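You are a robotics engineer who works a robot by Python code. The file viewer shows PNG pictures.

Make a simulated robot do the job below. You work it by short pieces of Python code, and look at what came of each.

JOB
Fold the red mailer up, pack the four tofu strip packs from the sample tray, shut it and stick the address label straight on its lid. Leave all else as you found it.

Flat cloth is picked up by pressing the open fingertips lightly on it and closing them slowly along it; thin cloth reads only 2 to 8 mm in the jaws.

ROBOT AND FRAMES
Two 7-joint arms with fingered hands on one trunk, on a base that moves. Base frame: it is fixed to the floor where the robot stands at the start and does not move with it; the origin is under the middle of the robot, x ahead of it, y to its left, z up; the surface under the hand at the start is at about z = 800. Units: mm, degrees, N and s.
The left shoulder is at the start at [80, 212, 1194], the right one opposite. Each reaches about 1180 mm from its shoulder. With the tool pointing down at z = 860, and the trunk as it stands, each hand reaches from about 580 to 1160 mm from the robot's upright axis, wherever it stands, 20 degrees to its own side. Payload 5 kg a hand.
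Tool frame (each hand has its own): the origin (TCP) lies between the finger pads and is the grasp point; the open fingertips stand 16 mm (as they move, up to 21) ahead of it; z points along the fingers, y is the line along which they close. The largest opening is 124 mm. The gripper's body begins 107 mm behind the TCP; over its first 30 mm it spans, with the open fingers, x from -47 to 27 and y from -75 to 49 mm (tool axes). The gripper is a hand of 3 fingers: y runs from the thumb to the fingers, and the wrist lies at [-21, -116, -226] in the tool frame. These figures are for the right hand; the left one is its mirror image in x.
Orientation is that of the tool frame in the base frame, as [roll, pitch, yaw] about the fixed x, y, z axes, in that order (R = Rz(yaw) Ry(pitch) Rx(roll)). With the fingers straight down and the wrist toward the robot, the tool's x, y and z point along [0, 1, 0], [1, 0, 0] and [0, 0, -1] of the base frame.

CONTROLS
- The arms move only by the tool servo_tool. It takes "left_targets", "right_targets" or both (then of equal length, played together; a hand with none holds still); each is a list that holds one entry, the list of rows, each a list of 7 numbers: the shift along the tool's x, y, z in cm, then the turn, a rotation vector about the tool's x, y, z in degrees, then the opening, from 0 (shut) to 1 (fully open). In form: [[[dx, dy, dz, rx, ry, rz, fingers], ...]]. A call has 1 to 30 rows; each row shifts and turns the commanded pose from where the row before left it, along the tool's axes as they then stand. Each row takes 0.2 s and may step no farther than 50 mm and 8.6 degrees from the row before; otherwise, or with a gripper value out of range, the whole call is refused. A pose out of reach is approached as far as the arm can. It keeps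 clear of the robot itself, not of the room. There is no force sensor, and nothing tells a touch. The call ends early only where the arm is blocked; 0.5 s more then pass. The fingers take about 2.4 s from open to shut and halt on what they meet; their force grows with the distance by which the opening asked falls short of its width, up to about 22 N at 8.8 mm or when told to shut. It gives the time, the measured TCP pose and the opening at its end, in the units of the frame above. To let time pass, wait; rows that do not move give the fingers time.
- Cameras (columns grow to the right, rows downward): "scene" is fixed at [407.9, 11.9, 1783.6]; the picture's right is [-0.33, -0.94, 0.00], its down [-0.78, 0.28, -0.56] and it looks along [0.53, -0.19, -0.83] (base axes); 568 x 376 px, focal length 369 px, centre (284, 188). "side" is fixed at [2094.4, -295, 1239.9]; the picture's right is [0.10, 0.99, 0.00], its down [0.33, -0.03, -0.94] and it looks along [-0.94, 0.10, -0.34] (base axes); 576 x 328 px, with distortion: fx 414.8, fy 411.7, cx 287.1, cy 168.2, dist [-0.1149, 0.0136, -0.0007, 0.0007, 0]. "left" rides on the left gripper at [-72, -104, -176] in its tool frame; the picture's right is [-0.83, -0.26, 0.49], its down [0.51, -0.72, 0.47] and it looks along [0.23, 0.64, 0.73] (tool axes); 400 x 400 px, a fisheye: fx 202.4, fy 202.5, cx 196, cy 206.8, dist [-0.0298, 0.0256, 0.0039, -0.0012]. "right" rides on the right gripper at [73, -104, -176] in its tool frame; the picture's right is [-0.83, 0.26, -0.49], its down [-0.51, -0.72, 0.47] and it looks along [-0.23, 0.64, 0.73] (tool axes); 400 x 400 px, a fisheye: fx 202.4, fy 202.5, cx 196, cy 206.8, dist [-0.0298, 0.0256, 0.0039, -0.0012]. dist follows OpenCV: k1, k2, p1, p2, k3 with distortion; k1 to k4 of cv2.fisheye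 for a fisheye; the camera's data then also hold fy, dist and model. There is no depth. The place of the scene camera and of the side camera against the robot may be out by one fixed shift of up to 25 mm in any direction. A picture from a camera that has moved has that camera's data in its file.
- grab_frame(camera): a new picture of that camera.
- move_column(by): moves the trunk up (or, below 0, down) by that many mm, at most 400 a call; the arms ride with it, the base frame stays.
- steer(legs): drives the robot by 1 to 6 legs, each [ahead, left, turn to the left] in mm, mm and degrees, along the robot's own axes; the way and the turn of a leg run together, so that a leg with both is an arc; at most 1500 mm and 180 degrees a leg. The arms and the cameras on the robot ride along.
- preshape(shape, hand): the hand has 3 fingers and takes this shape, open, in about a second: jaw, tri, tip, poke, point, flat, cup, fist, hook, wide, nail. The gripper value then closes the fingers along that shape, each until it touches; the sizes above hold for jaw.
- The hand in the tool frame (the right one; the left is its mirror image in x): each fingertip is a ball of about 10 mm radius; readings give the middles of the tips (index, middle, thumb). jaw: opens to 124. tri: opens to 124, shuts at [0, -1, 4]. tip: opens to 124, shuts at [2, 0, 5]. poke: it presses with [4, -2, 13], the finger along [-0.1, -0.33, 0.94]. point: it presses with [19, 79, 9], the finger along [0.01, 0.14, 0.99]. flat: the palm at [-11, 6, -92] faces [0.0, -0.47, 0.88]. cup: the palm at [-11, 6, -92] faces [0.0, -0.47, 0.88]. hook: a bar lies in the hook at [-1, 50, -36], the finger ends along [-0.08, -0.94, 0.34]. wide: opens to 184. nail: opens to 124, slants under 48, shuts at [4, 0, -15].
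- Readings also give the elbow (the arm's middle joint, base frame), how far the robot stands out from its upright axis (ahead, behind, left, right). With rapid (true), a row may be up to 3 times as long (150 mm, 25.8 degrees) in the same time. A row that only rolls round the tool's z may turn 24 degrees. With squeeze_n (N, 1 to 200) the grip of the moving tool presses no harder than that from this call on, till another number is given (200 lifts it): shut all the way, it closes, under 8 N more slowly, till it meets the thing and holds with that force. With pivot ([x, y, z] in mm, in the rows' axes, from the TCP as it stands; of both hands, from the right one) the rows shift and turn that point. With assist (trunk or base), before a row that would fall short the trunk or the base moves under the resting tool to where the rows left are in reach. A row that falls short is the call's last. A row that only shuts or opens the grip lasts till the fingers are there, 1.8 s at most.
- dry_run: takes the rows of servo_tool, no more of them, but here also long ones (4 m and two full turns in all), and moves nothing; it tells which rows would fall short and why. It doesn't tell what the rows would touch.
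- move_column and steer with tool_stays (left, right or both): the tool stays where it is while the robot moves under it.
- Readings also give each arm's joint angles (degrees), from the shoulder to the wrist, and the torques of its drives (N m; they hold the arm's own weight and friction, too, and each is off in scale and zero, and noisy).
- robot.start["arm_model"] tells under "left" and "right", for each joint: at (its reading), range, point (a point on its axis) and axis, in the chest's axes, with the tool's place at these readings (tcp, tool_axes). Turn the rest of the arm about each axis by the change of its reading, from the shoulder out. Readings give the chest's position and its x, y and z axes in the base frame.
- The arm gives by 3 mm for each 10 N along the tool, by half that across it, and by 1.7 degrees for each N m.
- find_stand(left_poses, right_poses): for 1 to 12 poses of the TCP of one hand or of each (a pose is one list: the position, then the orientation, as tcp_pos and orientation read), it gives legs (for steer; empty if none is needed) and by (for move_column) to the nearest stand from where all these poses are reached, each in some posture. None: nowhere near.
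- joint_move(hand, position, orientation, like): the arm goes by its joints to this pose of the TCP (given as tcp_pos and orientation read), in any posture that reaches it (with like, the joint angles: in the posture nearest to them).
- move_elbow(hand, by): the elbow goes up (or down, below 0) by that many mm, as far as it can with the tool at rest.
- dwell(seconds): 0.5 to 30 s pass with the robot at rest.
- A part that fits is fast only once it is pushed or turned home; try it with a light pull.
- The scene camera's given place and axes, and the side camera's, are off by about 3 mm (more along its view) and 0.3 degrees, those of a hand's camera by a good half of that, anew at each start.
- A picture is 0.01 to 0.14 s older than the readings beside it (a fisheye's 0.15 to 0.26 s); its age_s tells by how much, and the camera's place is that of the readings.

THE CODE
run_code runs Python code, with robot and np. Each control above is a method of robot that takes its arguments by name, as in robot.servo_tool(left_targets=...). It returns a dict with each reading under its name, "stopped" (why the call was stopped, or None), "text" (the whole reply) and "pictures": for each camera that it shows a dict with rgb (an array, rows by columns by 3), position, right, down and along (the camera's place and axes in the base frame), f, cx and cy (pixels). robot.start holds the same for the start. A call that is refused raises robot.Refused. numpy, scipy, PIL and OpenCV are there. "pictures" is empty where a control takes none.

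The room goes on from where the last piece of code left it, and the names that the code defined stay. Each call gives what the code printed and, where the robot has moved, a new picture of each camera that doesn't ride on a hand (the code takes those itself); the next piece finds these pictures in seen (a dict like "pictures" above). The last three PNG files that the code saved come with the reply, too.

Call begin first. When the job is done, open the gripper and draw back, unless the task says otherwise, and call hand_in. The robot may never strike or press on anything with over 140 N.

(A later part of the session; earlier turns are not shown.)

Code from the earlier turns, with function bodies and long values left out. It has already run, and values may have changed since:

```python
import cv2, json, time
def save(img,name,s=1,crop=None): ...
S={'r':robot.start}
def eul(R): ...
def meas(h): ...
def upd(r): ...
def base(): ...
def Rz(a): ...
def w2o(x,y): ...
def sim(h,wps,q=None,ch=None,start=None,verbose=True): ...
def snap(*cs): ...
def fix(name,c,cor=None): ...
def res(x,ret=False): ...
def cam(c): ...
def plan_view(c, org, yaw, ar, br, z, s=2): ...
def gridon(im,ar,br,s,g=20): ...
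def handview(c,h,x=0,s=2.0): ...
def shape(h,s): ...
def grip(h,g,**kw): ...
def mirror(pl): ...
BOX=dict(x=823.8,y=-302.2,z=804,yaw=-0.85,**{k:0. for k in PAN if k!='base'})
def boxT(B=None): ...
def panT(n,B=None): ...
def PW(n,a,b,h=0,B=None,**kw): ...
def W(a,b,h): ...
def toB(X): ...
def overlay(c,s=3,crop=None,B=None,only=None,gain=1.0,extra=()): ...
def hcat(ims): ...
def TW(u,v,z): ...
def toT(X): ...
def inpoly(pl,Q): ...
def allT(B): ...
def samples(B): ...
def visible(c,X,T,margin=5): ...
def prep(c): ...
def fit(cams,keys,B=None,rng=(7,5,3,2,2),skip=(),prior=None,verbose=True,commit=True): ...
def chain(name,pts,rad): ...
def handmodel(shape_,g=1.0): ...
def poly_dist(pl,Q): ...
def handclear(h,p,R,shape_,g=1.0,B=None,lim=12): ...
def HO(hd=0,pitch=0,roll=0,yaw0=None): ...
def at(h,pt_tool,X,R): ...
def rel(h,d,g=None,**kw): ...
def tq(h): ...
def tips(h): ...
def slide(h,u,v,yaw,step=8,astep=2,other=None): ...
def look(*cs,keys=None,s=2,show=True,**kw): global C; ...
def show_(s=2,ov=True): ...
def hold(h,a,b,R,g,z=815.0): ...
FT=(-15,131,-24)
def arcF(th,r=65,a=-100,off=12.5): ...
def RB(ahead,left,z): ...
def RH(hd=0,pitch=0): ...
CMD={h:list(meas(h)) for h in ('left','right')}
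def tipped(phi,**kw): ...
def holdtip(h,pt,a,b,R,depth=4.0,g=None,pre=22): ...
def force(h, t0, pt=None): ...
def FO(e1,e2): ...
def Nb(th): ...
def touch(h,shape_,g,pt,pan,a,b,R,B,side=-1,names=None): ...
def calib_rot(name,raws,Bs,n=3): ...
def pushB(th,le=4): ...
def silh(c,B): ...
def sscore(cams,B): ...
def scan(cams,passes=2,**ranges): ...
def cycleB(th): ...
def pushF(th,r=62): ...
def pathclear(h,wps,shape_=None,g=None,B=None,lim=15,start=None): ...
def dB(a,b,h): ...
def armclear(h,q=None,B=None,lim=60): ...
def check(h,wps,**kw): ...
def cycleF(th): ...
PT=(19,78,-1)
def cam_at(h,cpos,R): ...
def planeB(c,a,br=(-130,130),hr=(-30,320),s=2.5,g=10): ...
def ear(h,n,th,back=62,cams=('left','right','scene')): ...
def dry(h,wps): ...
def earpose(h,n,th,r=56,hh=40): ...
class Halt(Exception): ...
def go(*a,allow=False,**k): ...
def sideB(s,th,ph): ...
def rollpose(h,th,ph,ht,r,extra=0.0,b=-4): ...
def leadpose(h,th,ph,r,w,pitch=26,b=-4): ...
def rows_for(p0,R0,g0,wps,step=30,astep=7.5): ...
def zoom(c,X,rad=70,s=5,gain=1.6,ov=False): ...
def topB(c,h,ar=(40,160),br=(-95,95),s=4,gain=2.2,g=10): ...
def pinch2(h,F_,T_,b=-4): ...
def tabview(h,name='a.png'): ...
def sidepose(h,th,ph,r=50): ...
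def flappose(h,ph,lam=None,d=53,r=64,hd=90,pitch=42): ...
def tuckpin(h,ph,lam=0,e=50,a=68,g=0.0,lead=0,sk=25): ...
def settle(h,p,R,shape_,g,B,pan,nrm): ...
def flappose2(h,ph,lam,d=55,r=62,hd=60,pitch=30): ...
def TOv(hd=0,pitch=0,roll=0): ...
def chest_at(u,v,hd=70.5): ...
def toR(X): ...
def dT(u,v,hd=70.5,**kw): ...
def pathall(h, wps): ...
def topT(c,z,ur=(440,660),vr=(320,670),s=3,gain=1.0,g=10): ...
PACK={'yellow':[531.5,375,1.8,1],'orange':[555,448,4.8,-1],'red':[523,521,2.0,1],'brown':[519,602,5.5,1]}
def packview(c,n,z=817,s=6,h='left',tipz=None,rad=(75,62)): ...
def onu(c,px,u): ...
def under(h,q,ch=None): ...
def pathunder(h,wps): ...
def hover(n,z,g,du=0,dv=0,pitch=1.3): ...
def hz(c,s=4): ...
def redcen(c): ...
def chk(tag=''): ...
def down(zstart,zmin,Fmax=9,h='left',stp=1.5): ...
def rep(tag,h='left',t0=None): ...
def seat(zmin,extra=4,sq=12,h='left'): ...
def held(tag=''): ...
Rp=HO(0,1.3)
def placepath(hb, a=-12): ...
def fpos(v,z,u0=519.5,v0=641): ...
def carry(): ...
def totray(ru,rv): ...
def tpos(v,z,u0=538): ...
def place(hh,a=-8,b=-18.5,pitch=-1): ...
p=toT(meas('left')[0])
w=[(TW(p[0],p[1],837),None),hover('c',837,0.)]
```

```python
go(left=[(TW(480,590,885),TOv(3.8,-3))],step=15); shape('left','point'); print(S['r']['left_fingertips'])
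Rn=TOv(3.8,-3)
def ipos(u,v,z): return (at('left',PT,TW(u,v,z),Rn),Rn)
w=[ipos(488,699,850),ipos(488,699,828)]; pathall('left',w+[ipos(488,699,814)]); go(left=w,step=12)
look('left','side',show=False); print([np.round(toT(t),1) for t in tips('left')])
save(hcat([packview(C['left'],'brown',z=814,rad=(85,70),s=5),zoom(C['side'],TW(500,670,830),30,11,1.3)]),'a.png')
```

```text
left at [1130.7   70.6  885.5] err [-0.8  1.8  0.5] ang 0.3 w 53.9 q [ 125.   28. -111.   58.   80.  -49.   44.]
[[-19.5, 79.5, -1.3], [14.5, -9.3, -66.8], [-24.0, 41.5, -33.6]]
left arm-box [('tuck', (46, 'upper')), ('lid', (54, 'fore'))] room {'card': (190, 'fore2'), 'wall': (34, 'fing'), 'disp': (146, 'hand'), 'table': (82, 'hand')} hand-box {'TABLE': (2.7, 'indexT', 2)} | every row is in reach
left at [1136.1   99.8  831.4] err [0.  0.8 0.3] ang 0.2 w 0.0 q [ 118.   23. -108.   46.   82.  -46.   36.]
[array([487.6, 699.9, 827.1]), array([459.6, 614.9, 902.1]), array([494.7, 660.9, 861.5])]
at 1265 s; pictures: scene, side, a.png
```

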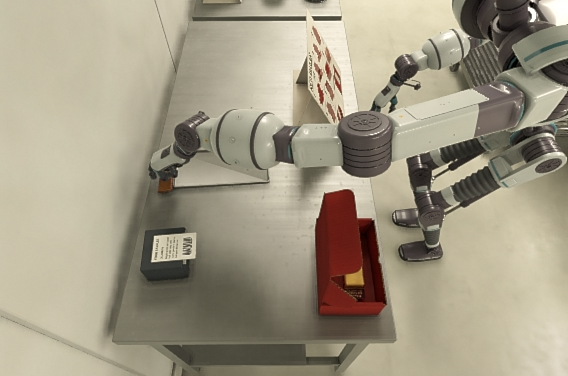

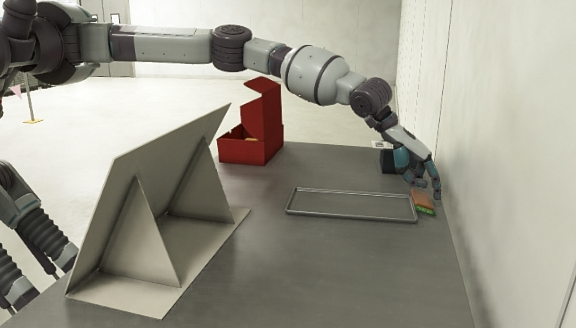

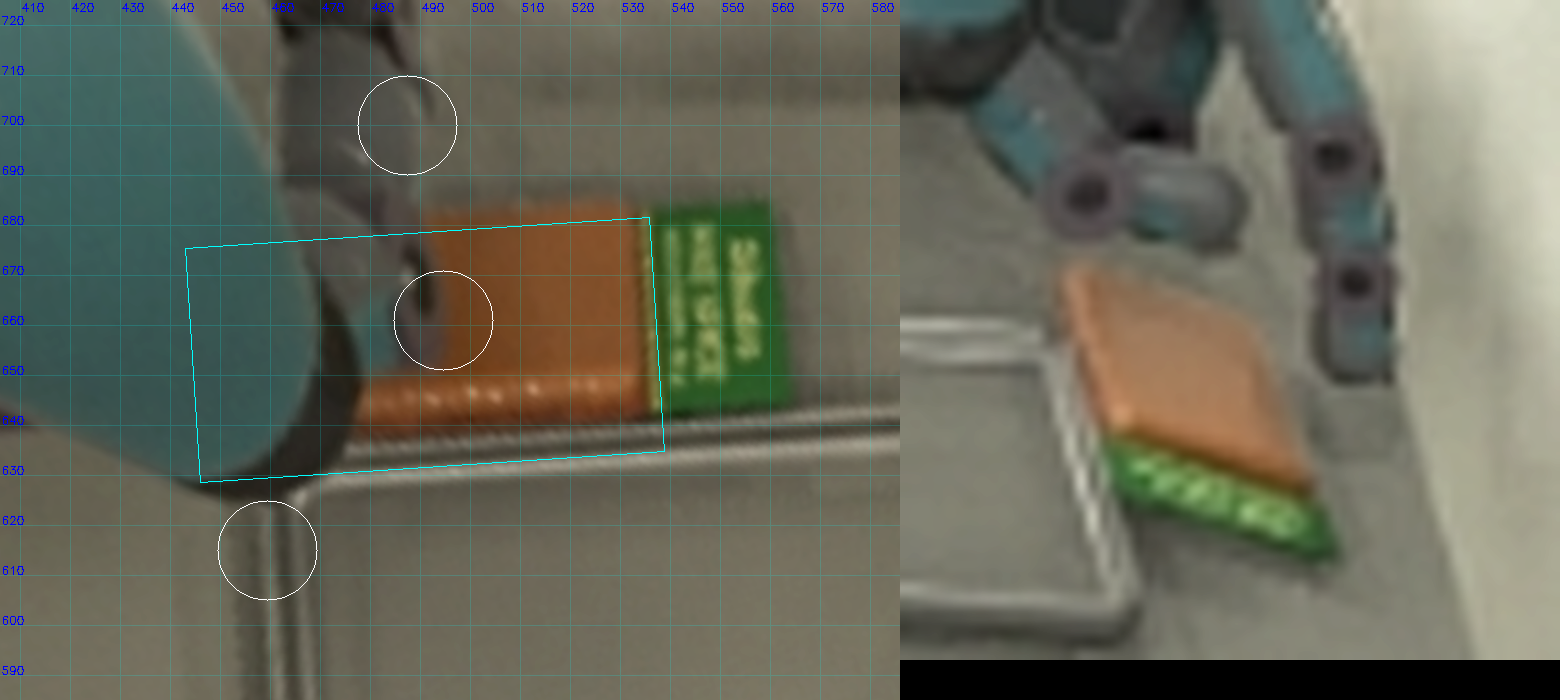

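```python
import inspect
look('left','scene','side',show=False)
print(PACK, BOX, PT, FT)
print([np.round(toT(t),1) for t in tips('left')])
save(hcat([zoom(C['left'],0,0,400,400,2)]) if False else cv2.resize(C['left']['rgb'],None,fx=2,fy=2,interpolation=cv2.INTER_CUBIC),'a.png')
save(topT(C['left'],812,(420,640),(520,730),4,1.15),'b.png')
```

```text
{'yellow': [525, 556.5, 4, 1], 'orange': [525, 557, 4.2, -1], 'red': [164, -188.3, -1.7, 1], 'brown': [491, 655, 3.8, 1], 'c': [491, 629.5, 3.8, 1]} {'x': 695.1570607880591, 'y': -279.82981965573924, 'z': 803.5, 'yaw': -19.45066856403292, 'F': 87, 'B': 89.38760171092981, 'lid': 4.148295778679278, 'tuck': 66.2902055115596, 'eFR': 90, 'eBR': 90, 'dR': 62.86457208836554, 'sR': 89.5, 'pR': 90, 'iR': 91, 'eFL': 90, 'eBL': 90, 'dL': 60, 'sL': 90, 'pL': 90, 'iL': 90, 'rx': 0, 'ry': 0} (19, 78, -1) (-15, 131, -24)
[array([487.5, 699.8, 827.3]), array([459.5, 614.8, 902.3]), array([494.6, 660.9, 861.7])]
at 1265 s; pictures: scene, side, a.png, b.png
```

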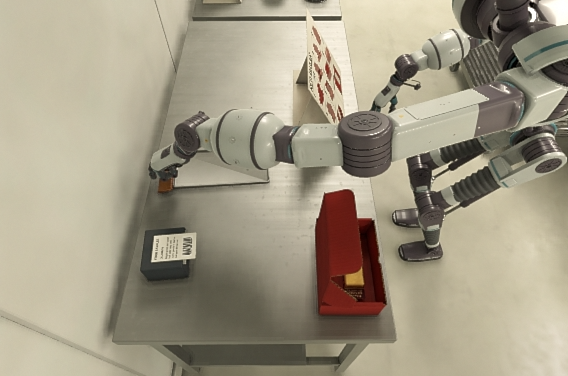

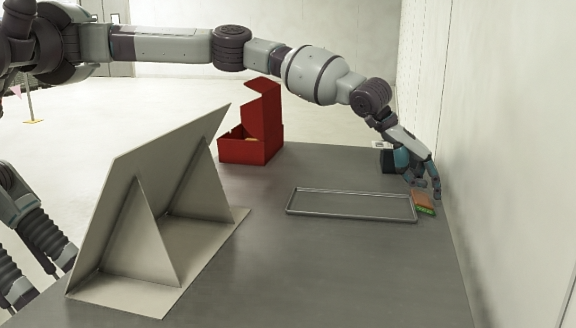

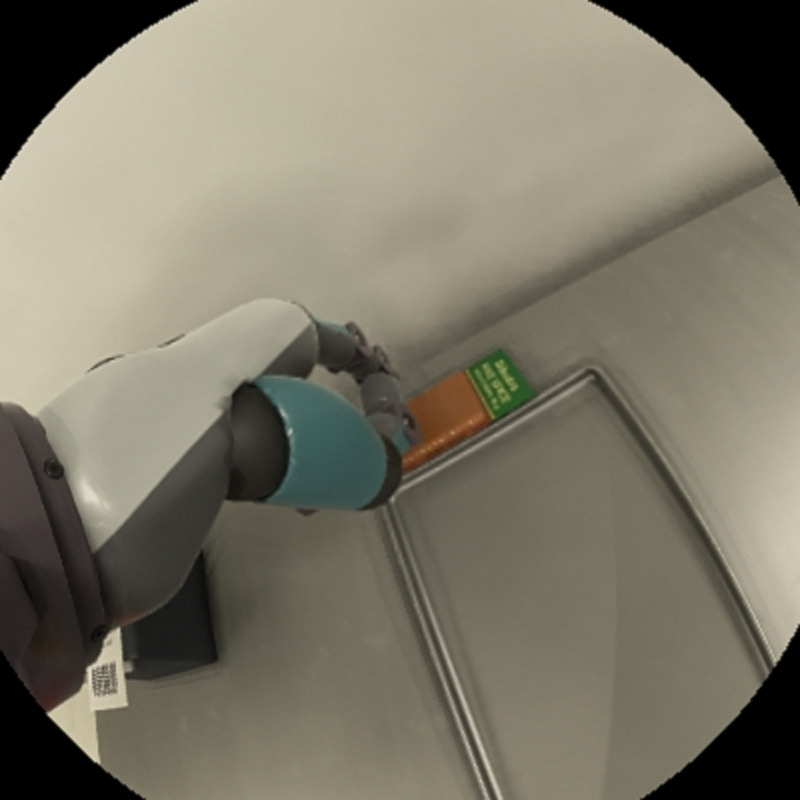

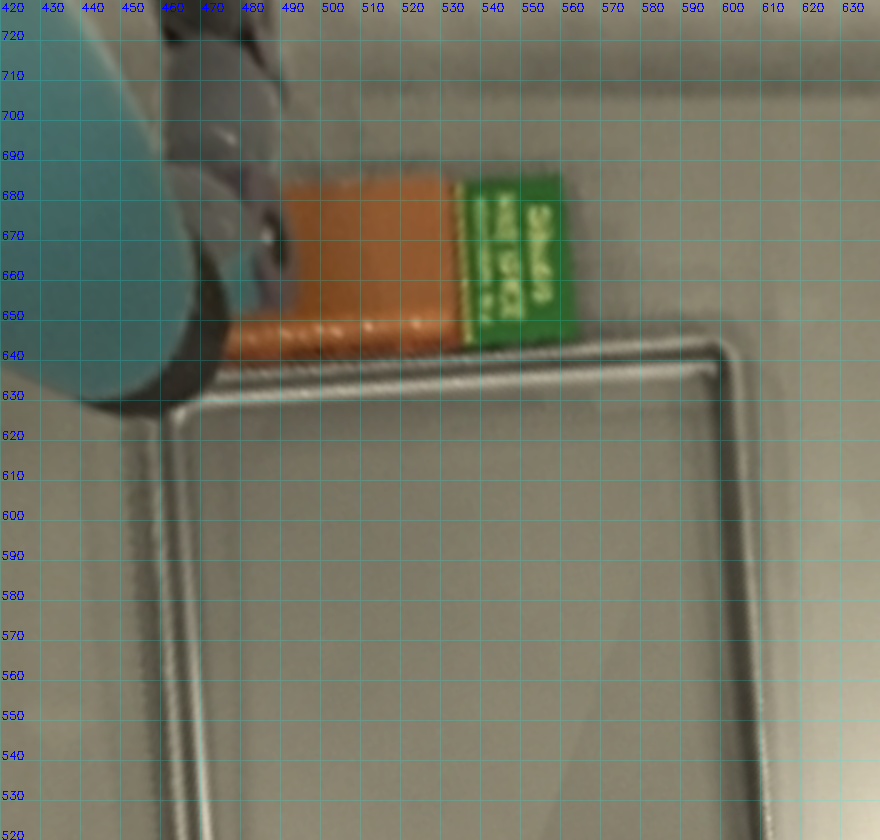

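```python
t0=tq('left')
go(left=[ipos(488,699,814)],step=4,quiet=True); print(np.round(toT(tips('left')[0]),1),force('left',t0,tips('left')[0]))
go(left=[ipos(489,676,813.5)],step=3,quiet=True,sync=False); print(np.round(toT(tips('left')[0]),1),force('left',t0,tips('left')[0]))
look('left','side',show=False)
save(topT(C['left'],820,(420,640),(540,730),4,1.15),'b.png')
save(cv2.resize(C['side']['rgb'][150:250,360:470],None,fx=8,fy=8,interpolation=cv2.INTER_CUBIC),'a.png')
```

```text
[488.2 697.8 810.9] [-0.5  0.5  0.2]
[490.2 674.9 811.5] [-0.8 -0.7 -1. ]
at 1269 s; pictures: scene, side, b.png, a.png
```

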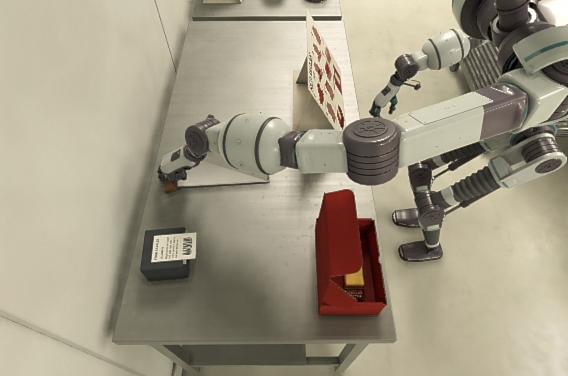

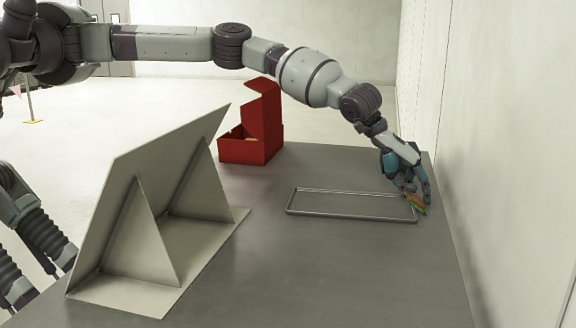

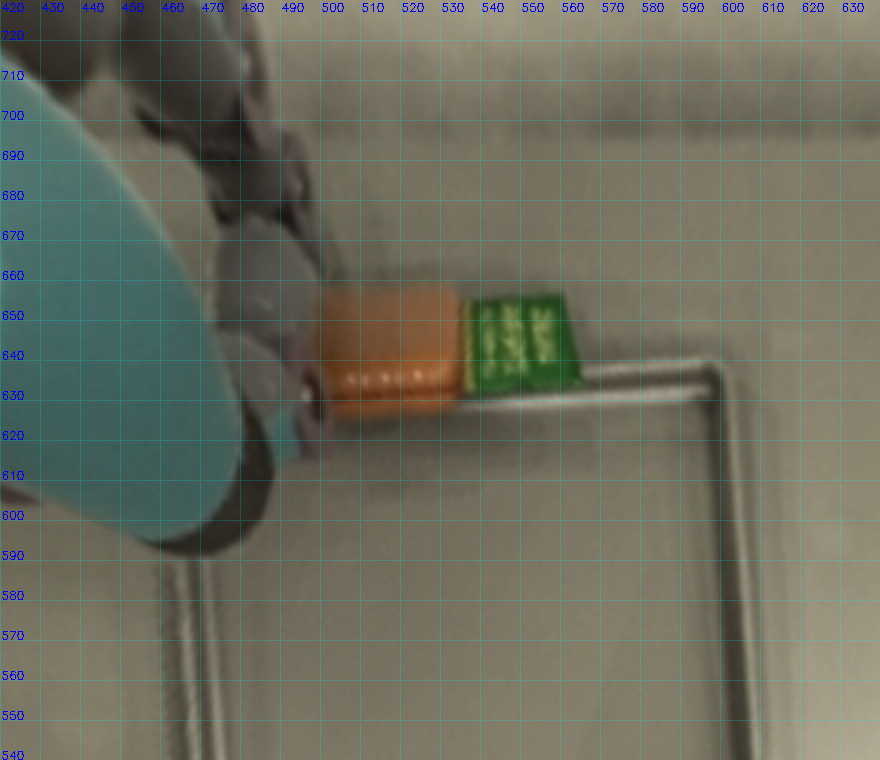

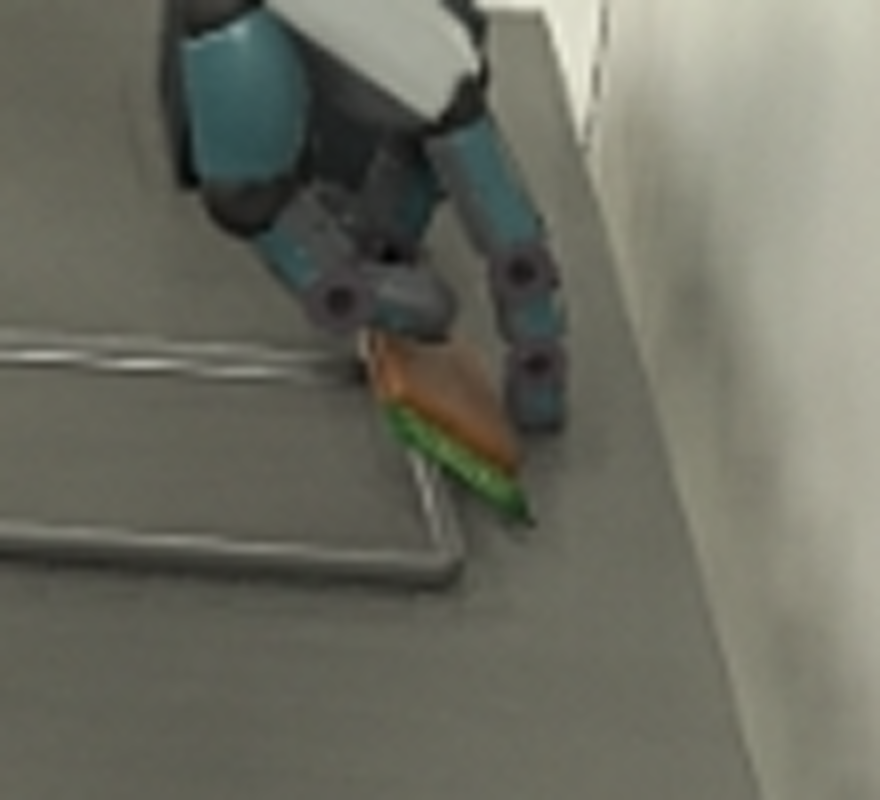

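```python
go(left=[ipos(489.5,668,820),ipos(490,655,828)],step=2.5,quiet=True,sync=False); print(np.round(toT(tips('left')[0]),1),force('left',t0,tips('left')[0]))
look('left','side',show=False)
save(topT(C['left'],820,(420,640),(540,730),4,1.15),'b.png')
save(cv2.resize(C['side']['rgb'][150:250,360:470],None,fx=8,fy=8,interpolation=cv2.INTER_CUBIC),'a.png')
```

```text
[488.7 652.7 826.2] [-0.7 -0.2 -0.4]
at 1272 s; pictures: scene, side, b.png, a.png
```

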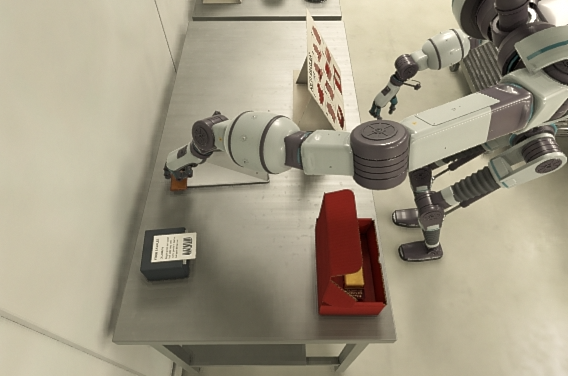

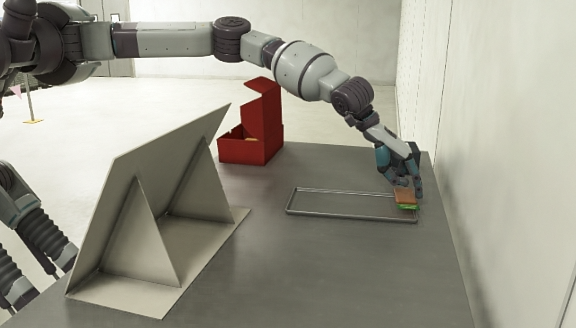

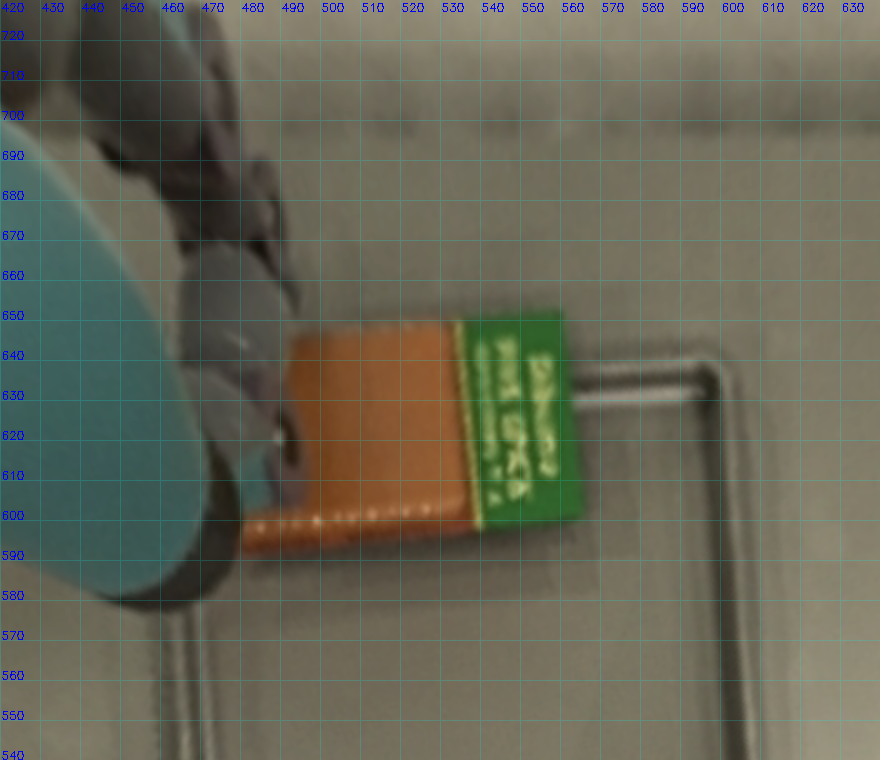

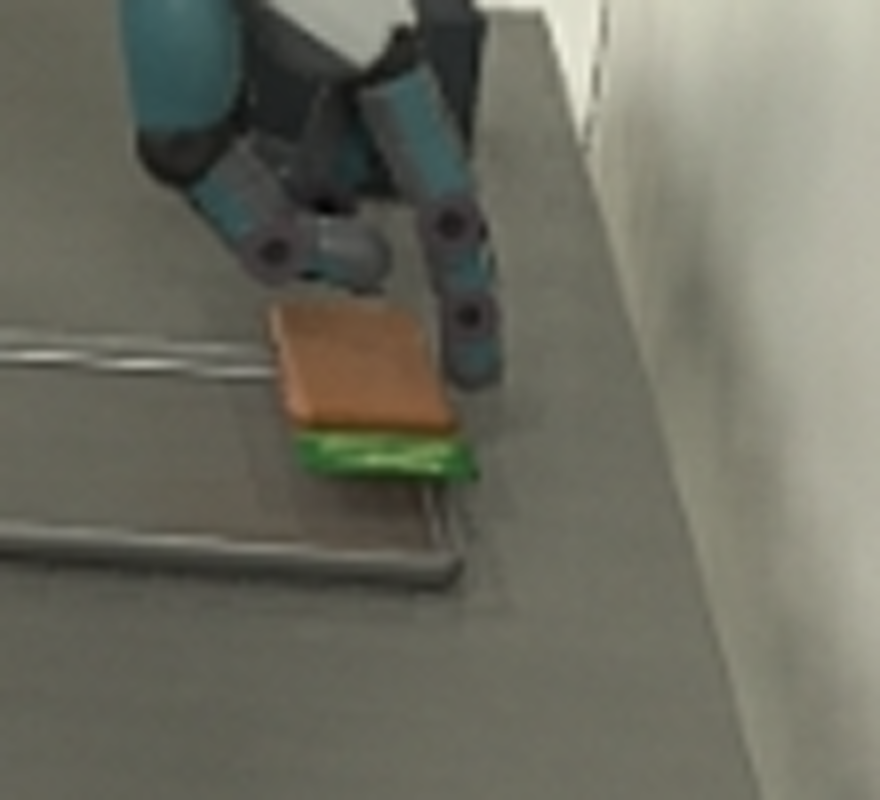

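```python
go(left=[ipos(490,660,828),ipos(490,662,850)],step=4,quiet=True,sync=False)
go(left=[ipos(490,655,900)],step=12,quiet=True,sync=False)
print(toT(meas('left')[0]))
shape('left','tri'); print(grip('left',58/124))
PACK['c']=[489,621,4.5,1]
w=[hover('c',870,58/124)]; pathall('left',w); go(left=w,step=12)
look('left','side',show=False)
save(packview(C['left'],'c',z=826),'b.png')
save(cv2.resize(C['side']['rgb'][150:250,360:470],None,fx=8,fy=8,interpolation=cv2.INTER_CUBIC),'a.png')
```

```text
[476.8 574.6 901.7]
58.4
left arm-box [('tuck', (74, 'upper')), ('lid', (84, 'fore'))] room {'card': (191, 'fore2'), 'wall': (34, 'fing'), 'disp': (180, 'hand'), 'table': (134, 'hand')} hand-box {} | every row is in reach
left at [1151.9   93.7  870.2] err [-0.4 -0.8  0.2] ang 0.5 w 58.2 q [ 122.   25. -111.   54.   76.  -44.   46.]
at 1281 s; pictures: scene, side, b.png, a.png
```

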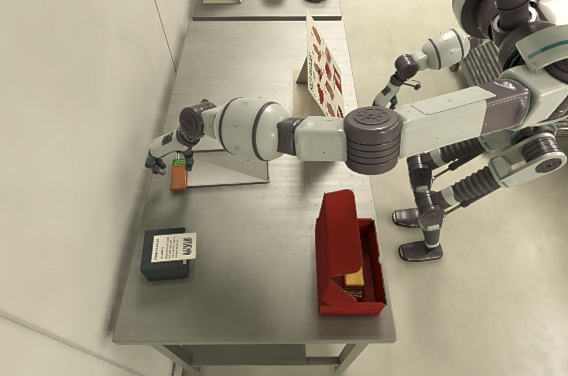

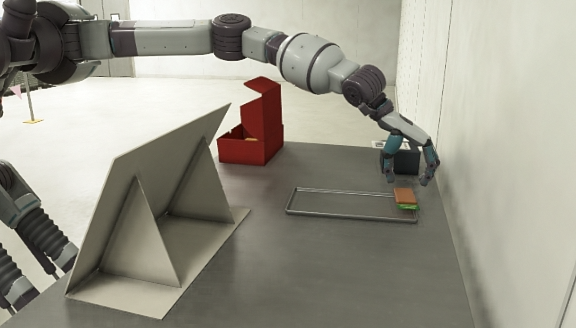

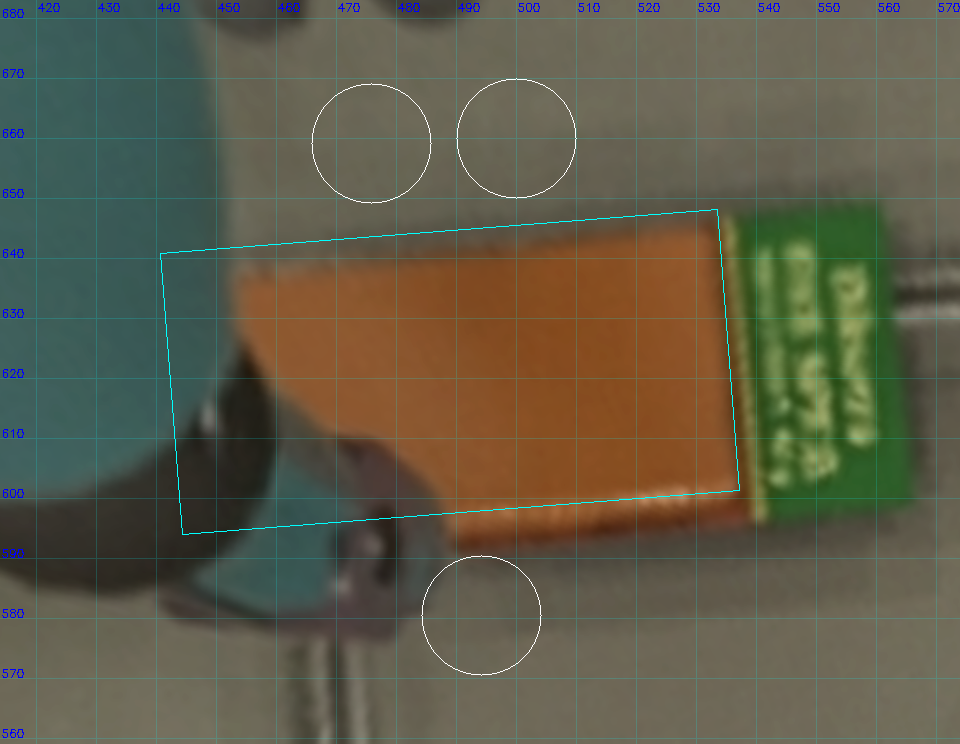

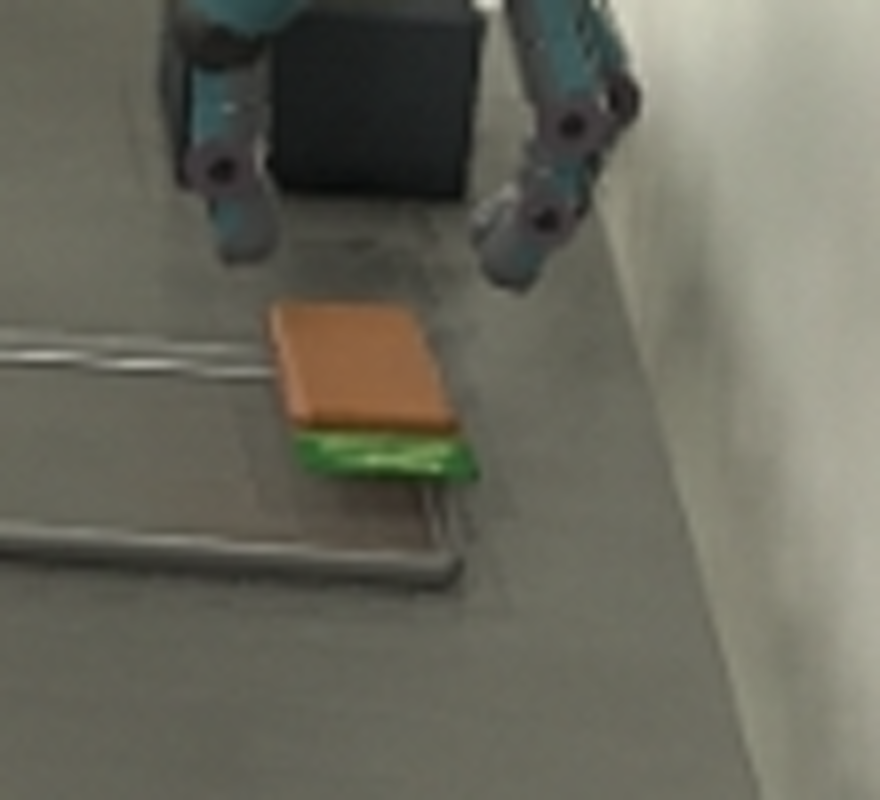

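```python
PACK['c']=[490,620.5,5.3,1]
go(left=[hover('c',840,57/124)],step=8,quiet=True); t0=tq('left')
go(left=[hover('c',824,57/124)],step=4,quiet=True,sync=False); rep('down','left',t0)
look('left','side',show=False)
print([np.round(toT(t),1) for t in tips('left')])
save(packview(C['left'],'c',z=826),'b.png')
save(cv2.resize(C['side']['rgb'][150:250,360:470],None,fx=8,fy=8,interpolation=cv2.INTER_CUBIC),'a.png')
```

```text
down cmd 824.0 meas 822.9 F [-0.   0.4 -0.7] tips [818.5 818.7 817.3] w 57.9
[array([499.7, 657.8, 818.7]), array([476.9, 656.6, 818.9]), array([496.7, 580.1, 817.5])]
at 1284 s; pictures: scene, side, b.png, a.png
```

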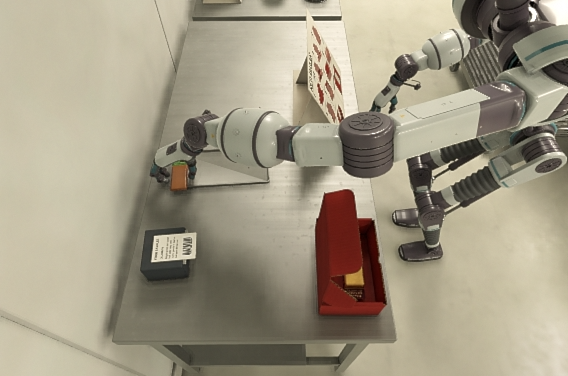

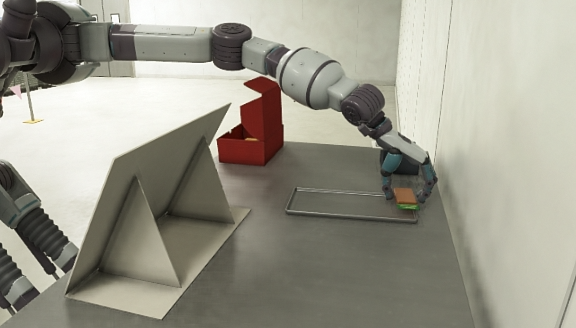

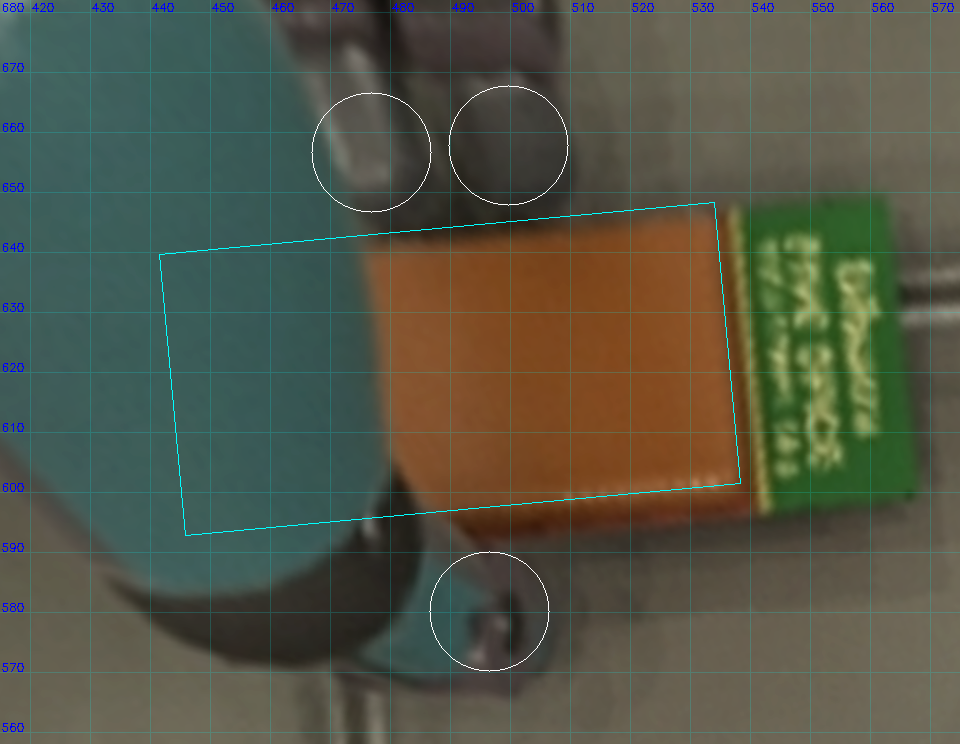

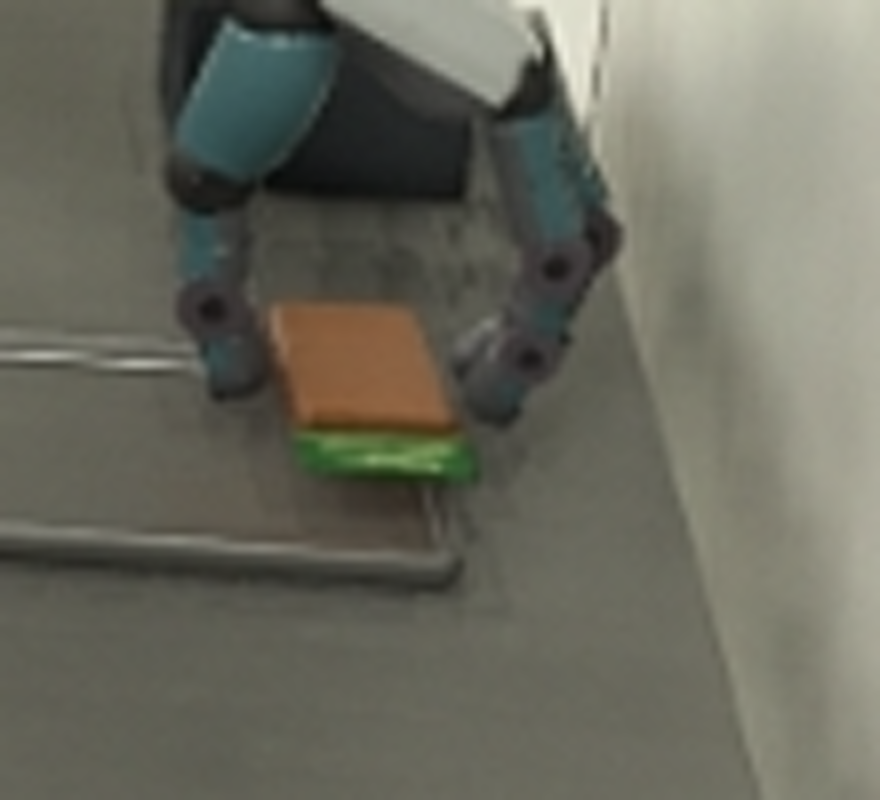

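```python
rel('left',Rz(-19.5)@np.array([0,1,0])+np.array([0,0,-0.7]))
grip('left',0,squeeze_n=8); upd(robot.dwell(seconds=0.5)); rep('closed','left',t0)
grip('left',0,squeeze_n=11); rep('sq','left',t0)
t1=S['r']['clock']; held()
rel('left',(0,0,15),step=4); held()
look('left','side',show=False); held()
save(cv2.resize(C['left']['rgb'][120:300,130:310],None,fx=5,fy=5,interpolation=cv2.INTER_CUBIC),'b.png')
save(cv2.resize(C['side']['rgb'][150:250,360:470],None,fx=8,fy=8,interpolation=cv2.INTER_CUBIC),'a.png')
```

```text
closed cmd 823.3 meas 822.6 F [-0.4  0.   0.9] tips [817.8 819.3 818.8] w 47.0
sq cmd 823.3 meas 822.7 F [ 0.6  1.  -1. ] tips [817.6 820.3 818.9] w 45.1
 t+0 w 45.1
 t+1 w 45.1
 t+2 w 45.1
at 1288 s; pictures: scene, side, b.png, a.png
```

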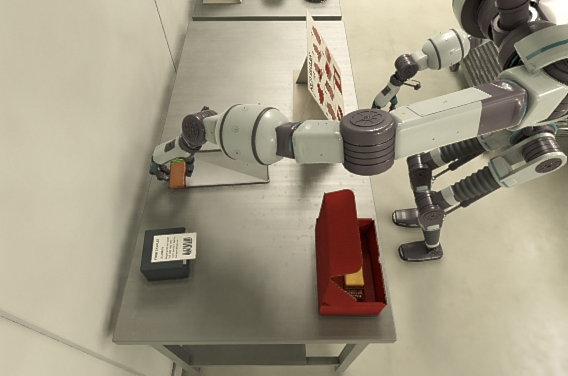

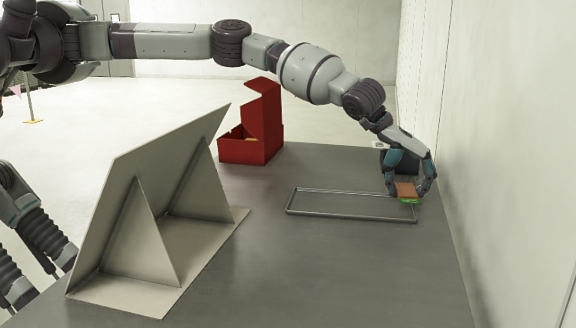

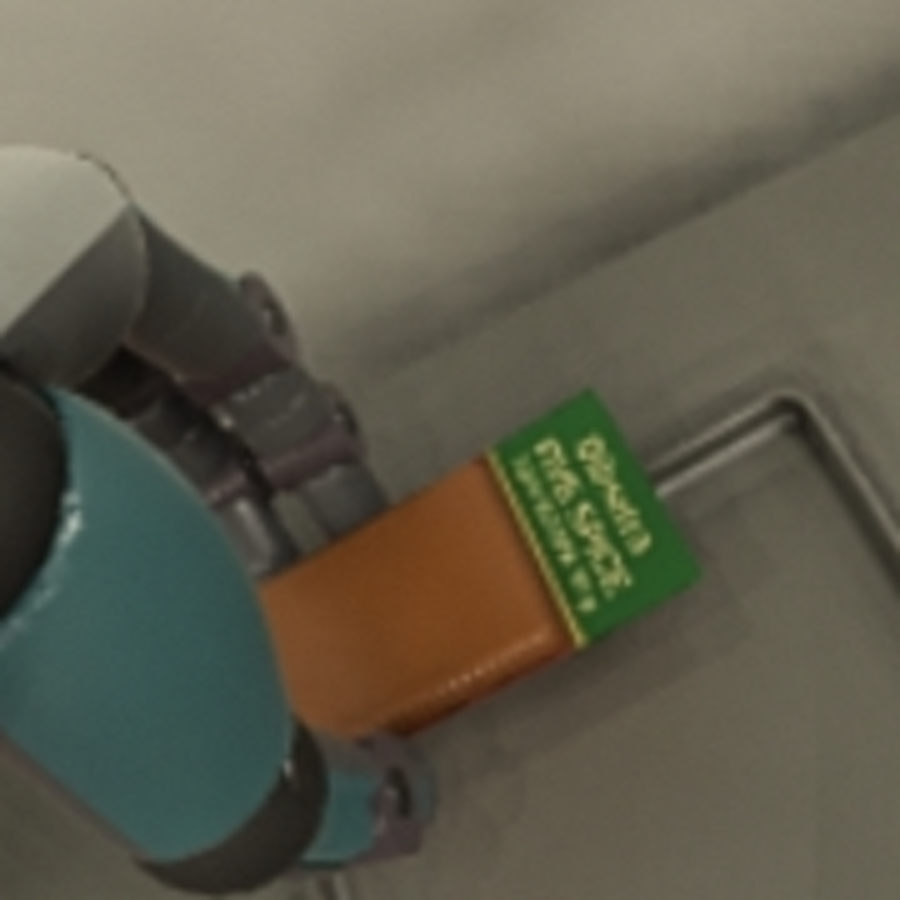

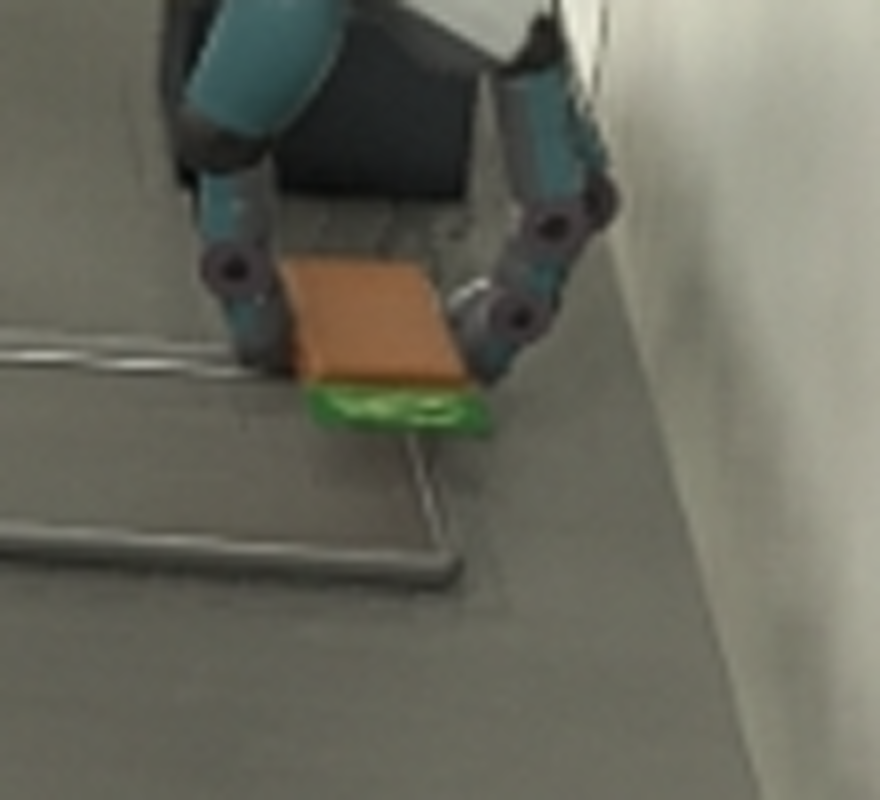

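```python
p=toT(meas('left')[0]); b=toT([*base()[:2],0]); print(p,b)
w=[(TW(p[0],p[1]-10,870),CMD['left'][1]),(TW(b[0]-175,min(p[1],b[1]+985),935),TOv(0,1.3))]
pathall('left',w)
go(left=w,step=14,quiet=True); held('up')
dT(635,-545); dT(630,-625); held('back'); upd(robot.dwell(seconds=0.5))
w=[(TW(455,25,935),TOv(0,1.3))]
pathall('left',w); print(S['r']['left_joint angles'],S['r']['left_elbow'])
```

```text
[491.1 621.  836.8] [ 694.1 -430.     0. ]
left arm-box [('tuck', (76, 'fore')), ('lid', (86, 'fore'))] room {'card': (186, 'fore2'), 'wall': (44, 'fing'), 'disp': (180, 'hand'), 'table': (134, 'hand')} hand-box {'TABLE': (37.3, 'indexT', 0)} | every row is in reach
up t+4 w 45.0
base [ 635. -548.] 70.7 []
base [ 630. -619.] 70.5 []
back t+8 w 45.0
left arm-box [('tuck', (80, 'fore2')), ('lid', (107, 'fore2'))] room {'card': (78, 'cam'), 'wall': (323, 'fing'), 'disp': (297, 'hand'), 'table': (199, 'hand')} hand-box {} | every row is in reach
[128.5, 31.5, -111.0, 72.3, 71.9, -49.1, 52.3] [622.8, -507.6, 1252.7]
at 1295 s; pictures: scene, side
```

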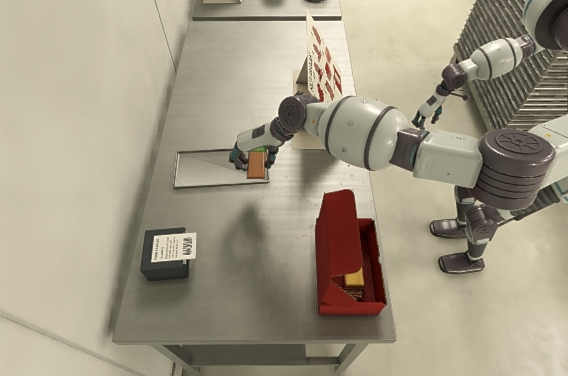

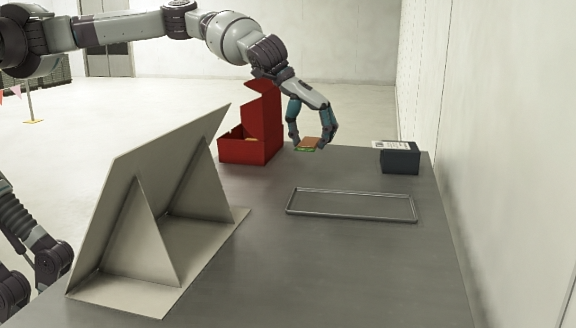

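```python
go(left=w,step=22,quiet=True); held('in')
print(S['r']['left_joint angles'],S['r']['left_elbow'])
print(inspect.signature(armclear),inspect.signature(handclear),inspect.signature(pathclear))
q=np.array(S['r']['left_joint angles'],float); p,R=meas('left')
for du in range(0,300,40):
    X=TW(184+du,115-6,803.5); B=dict(BOX,x=X[0],y=X[1])
    print(du,sorted(armclear('left',q,B,150).items(),key=lambda x:x[1][0])[:2])
print(Rp, eul(Rp), eul(HO(0,0)))
```

```text
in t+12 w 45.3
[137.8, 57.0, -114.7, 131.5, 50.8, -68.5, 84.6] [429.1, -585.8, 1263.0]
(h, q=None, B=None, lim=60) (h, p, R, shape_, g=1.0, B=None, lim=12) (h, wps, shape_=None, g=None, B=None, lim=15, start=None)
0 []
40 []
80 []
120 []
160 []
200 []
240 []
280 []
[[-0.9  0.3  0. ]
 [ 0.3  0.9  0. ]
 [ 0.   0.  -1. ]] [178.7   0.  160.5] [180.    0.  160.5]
at 1298 s; pictures: scene, side
```

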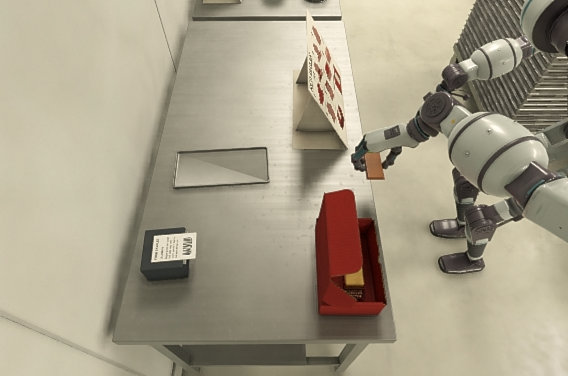

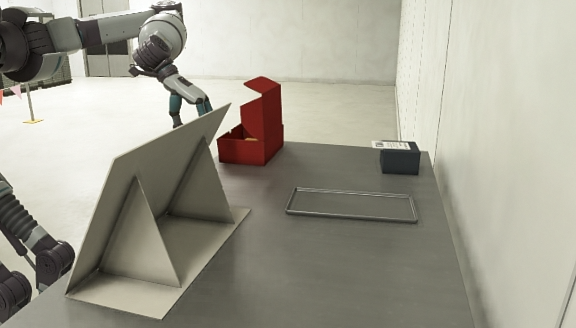

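```python
print([j['range'] for j in robot.start['arm_model']['left']['joints']] if 'joints' in robot.start['arm_model']['left'] else robot.start['arm_model']['left'].keys())
r=upd(robot.move_elbow(hand='left',by=-200)); held('elbow'); print(S['r']['left_joint angles'],S['r']['left_elbow'])
p,R=meas('left'); print(toT(p))
for du in range(0,300,40):
    X=TW(184+du,115-6,803.5); B=dict(BOX,x=X[0],y=X[1])
    print(du,handclear('left',p,R,'tri',45/124,B,60))
```

```text
dict_keys(['at', 'range', 'point', 'axis', 'slides', 'tcp', 'tool_axes'])
elbow t+15 w 45.3
[90.5, 56.0, -61.5, 131.2, 44.1, -88.2, 66.1] [426.7, -601.3, 1064.0]
[454.   24.8 934. ]
0 {}
40 {}
80 {'dR': (30.9, 'mid')}
120 {'F': (50.5, 'midT'), 'tuck': (48.3, 'palm'), 'eFR': (44.8, 'midT'), 'dR': (16.2, 'mid'), 'sR': (40.0, 'midT'), 'pR': (38.6, 'midT'), 'iR': (43.2, 'midT')}
160 {'F': (47.6, 'indexT'), 'tuck': (36.6, 'palm'), 'eFR': (42.3, 'indexT'), 'dR': (31.8, 'index'), 'sR': (38.2, 'indexT'), 'pR': (36.2, 'indexT'), 'iR': (38.4, 'indexT')}
200 {'F': (47.6, 'indexT'), 'tuck': (36.5, 'palm'), 'eFR': (54.6, 'indexT'), 'sR': (53.4, 'indexT'), 'pR': (47.1, 'indexT'), 'iR': (47.6, 'indexT')}
240 {'F': (47.6, 'indexT'), 'tuck': (36.5, 'palm')}
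280 {'F': (47.7, 'midT'), 'tuck': (36.4, 'palm')}
at 1301 s; pictures: scene, side
```

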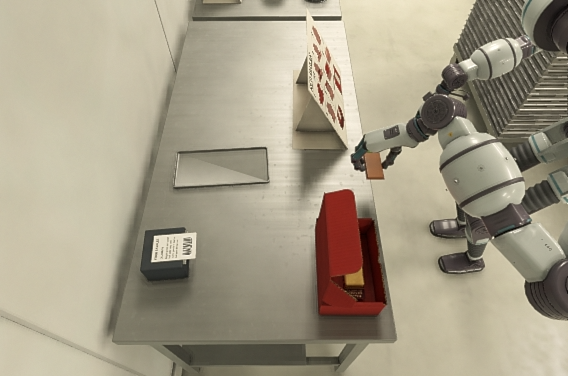

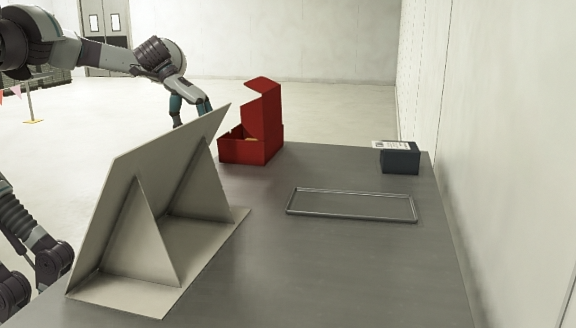

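```python
print(robot.start['arm_model']['left']['range'])
dT(348,-627); held('left'); upd(robot.dwell(seconds=0.7))
look('left','scene','side',keys=['x','y','yaw','lid','tuck','dR'],show=False); held()
Rq=HO(0,-1); hh=53; w=[(W(-8,-22,108),Rp),(W(-8,-18.5,hh+35),Rq),(W(-8,-18.5,hh),Rq)]; pathall('left',w); print(pathclear('left',w,'tri',50/124))
save(overlay(C['left'],2),'a.png'); save(topB(C['left'],40,(-120,120),(-90,90),4,1.3),'b.png')
```

```text
[[-66.0, 170.0], [-23.0, 147.0], [-147.0, 147.0], [2.0, 144.0], [-164.0, 164.0], [-115.0, 115.0], [-172.0, 172.0]]
base [ 348. -626.] 70.8 []
left t+18 w 45.3
fit x=693.9(0.2) y=-279.6(0.2) yaw=-19.4(0.1) lid=4.5(0.2) tuck=66.2(0.3) dR=66.6(0.7) n 1562 med 0.50 | T [183.9 115.5 803.5]
 t+19 w 45.3
left arm-box [('tuck', (78, 'wrist'))] room {'card': (388, 'cam'), 'wall': (557, 'fing'), 'disp': (437, 'hand'), 'table': (121, 'hand')} hand-box {'F': (29.2, 'thumb', 2), 'tuck': (14.2, 'palm', 0), 'lid': (30.7, 'palm', 1), 'base': (37.8, 'indexT', 2), 'B': (38.9, 'mid', 2)} | every row is in reach
{'lid': (9.5, 'mid', 1), 'tuck': (14.2, 'palm', 0), 'F': (5.7, 'thumb', 2)}
at 1306 s; pictures: scene, side, a.png, b.png
```

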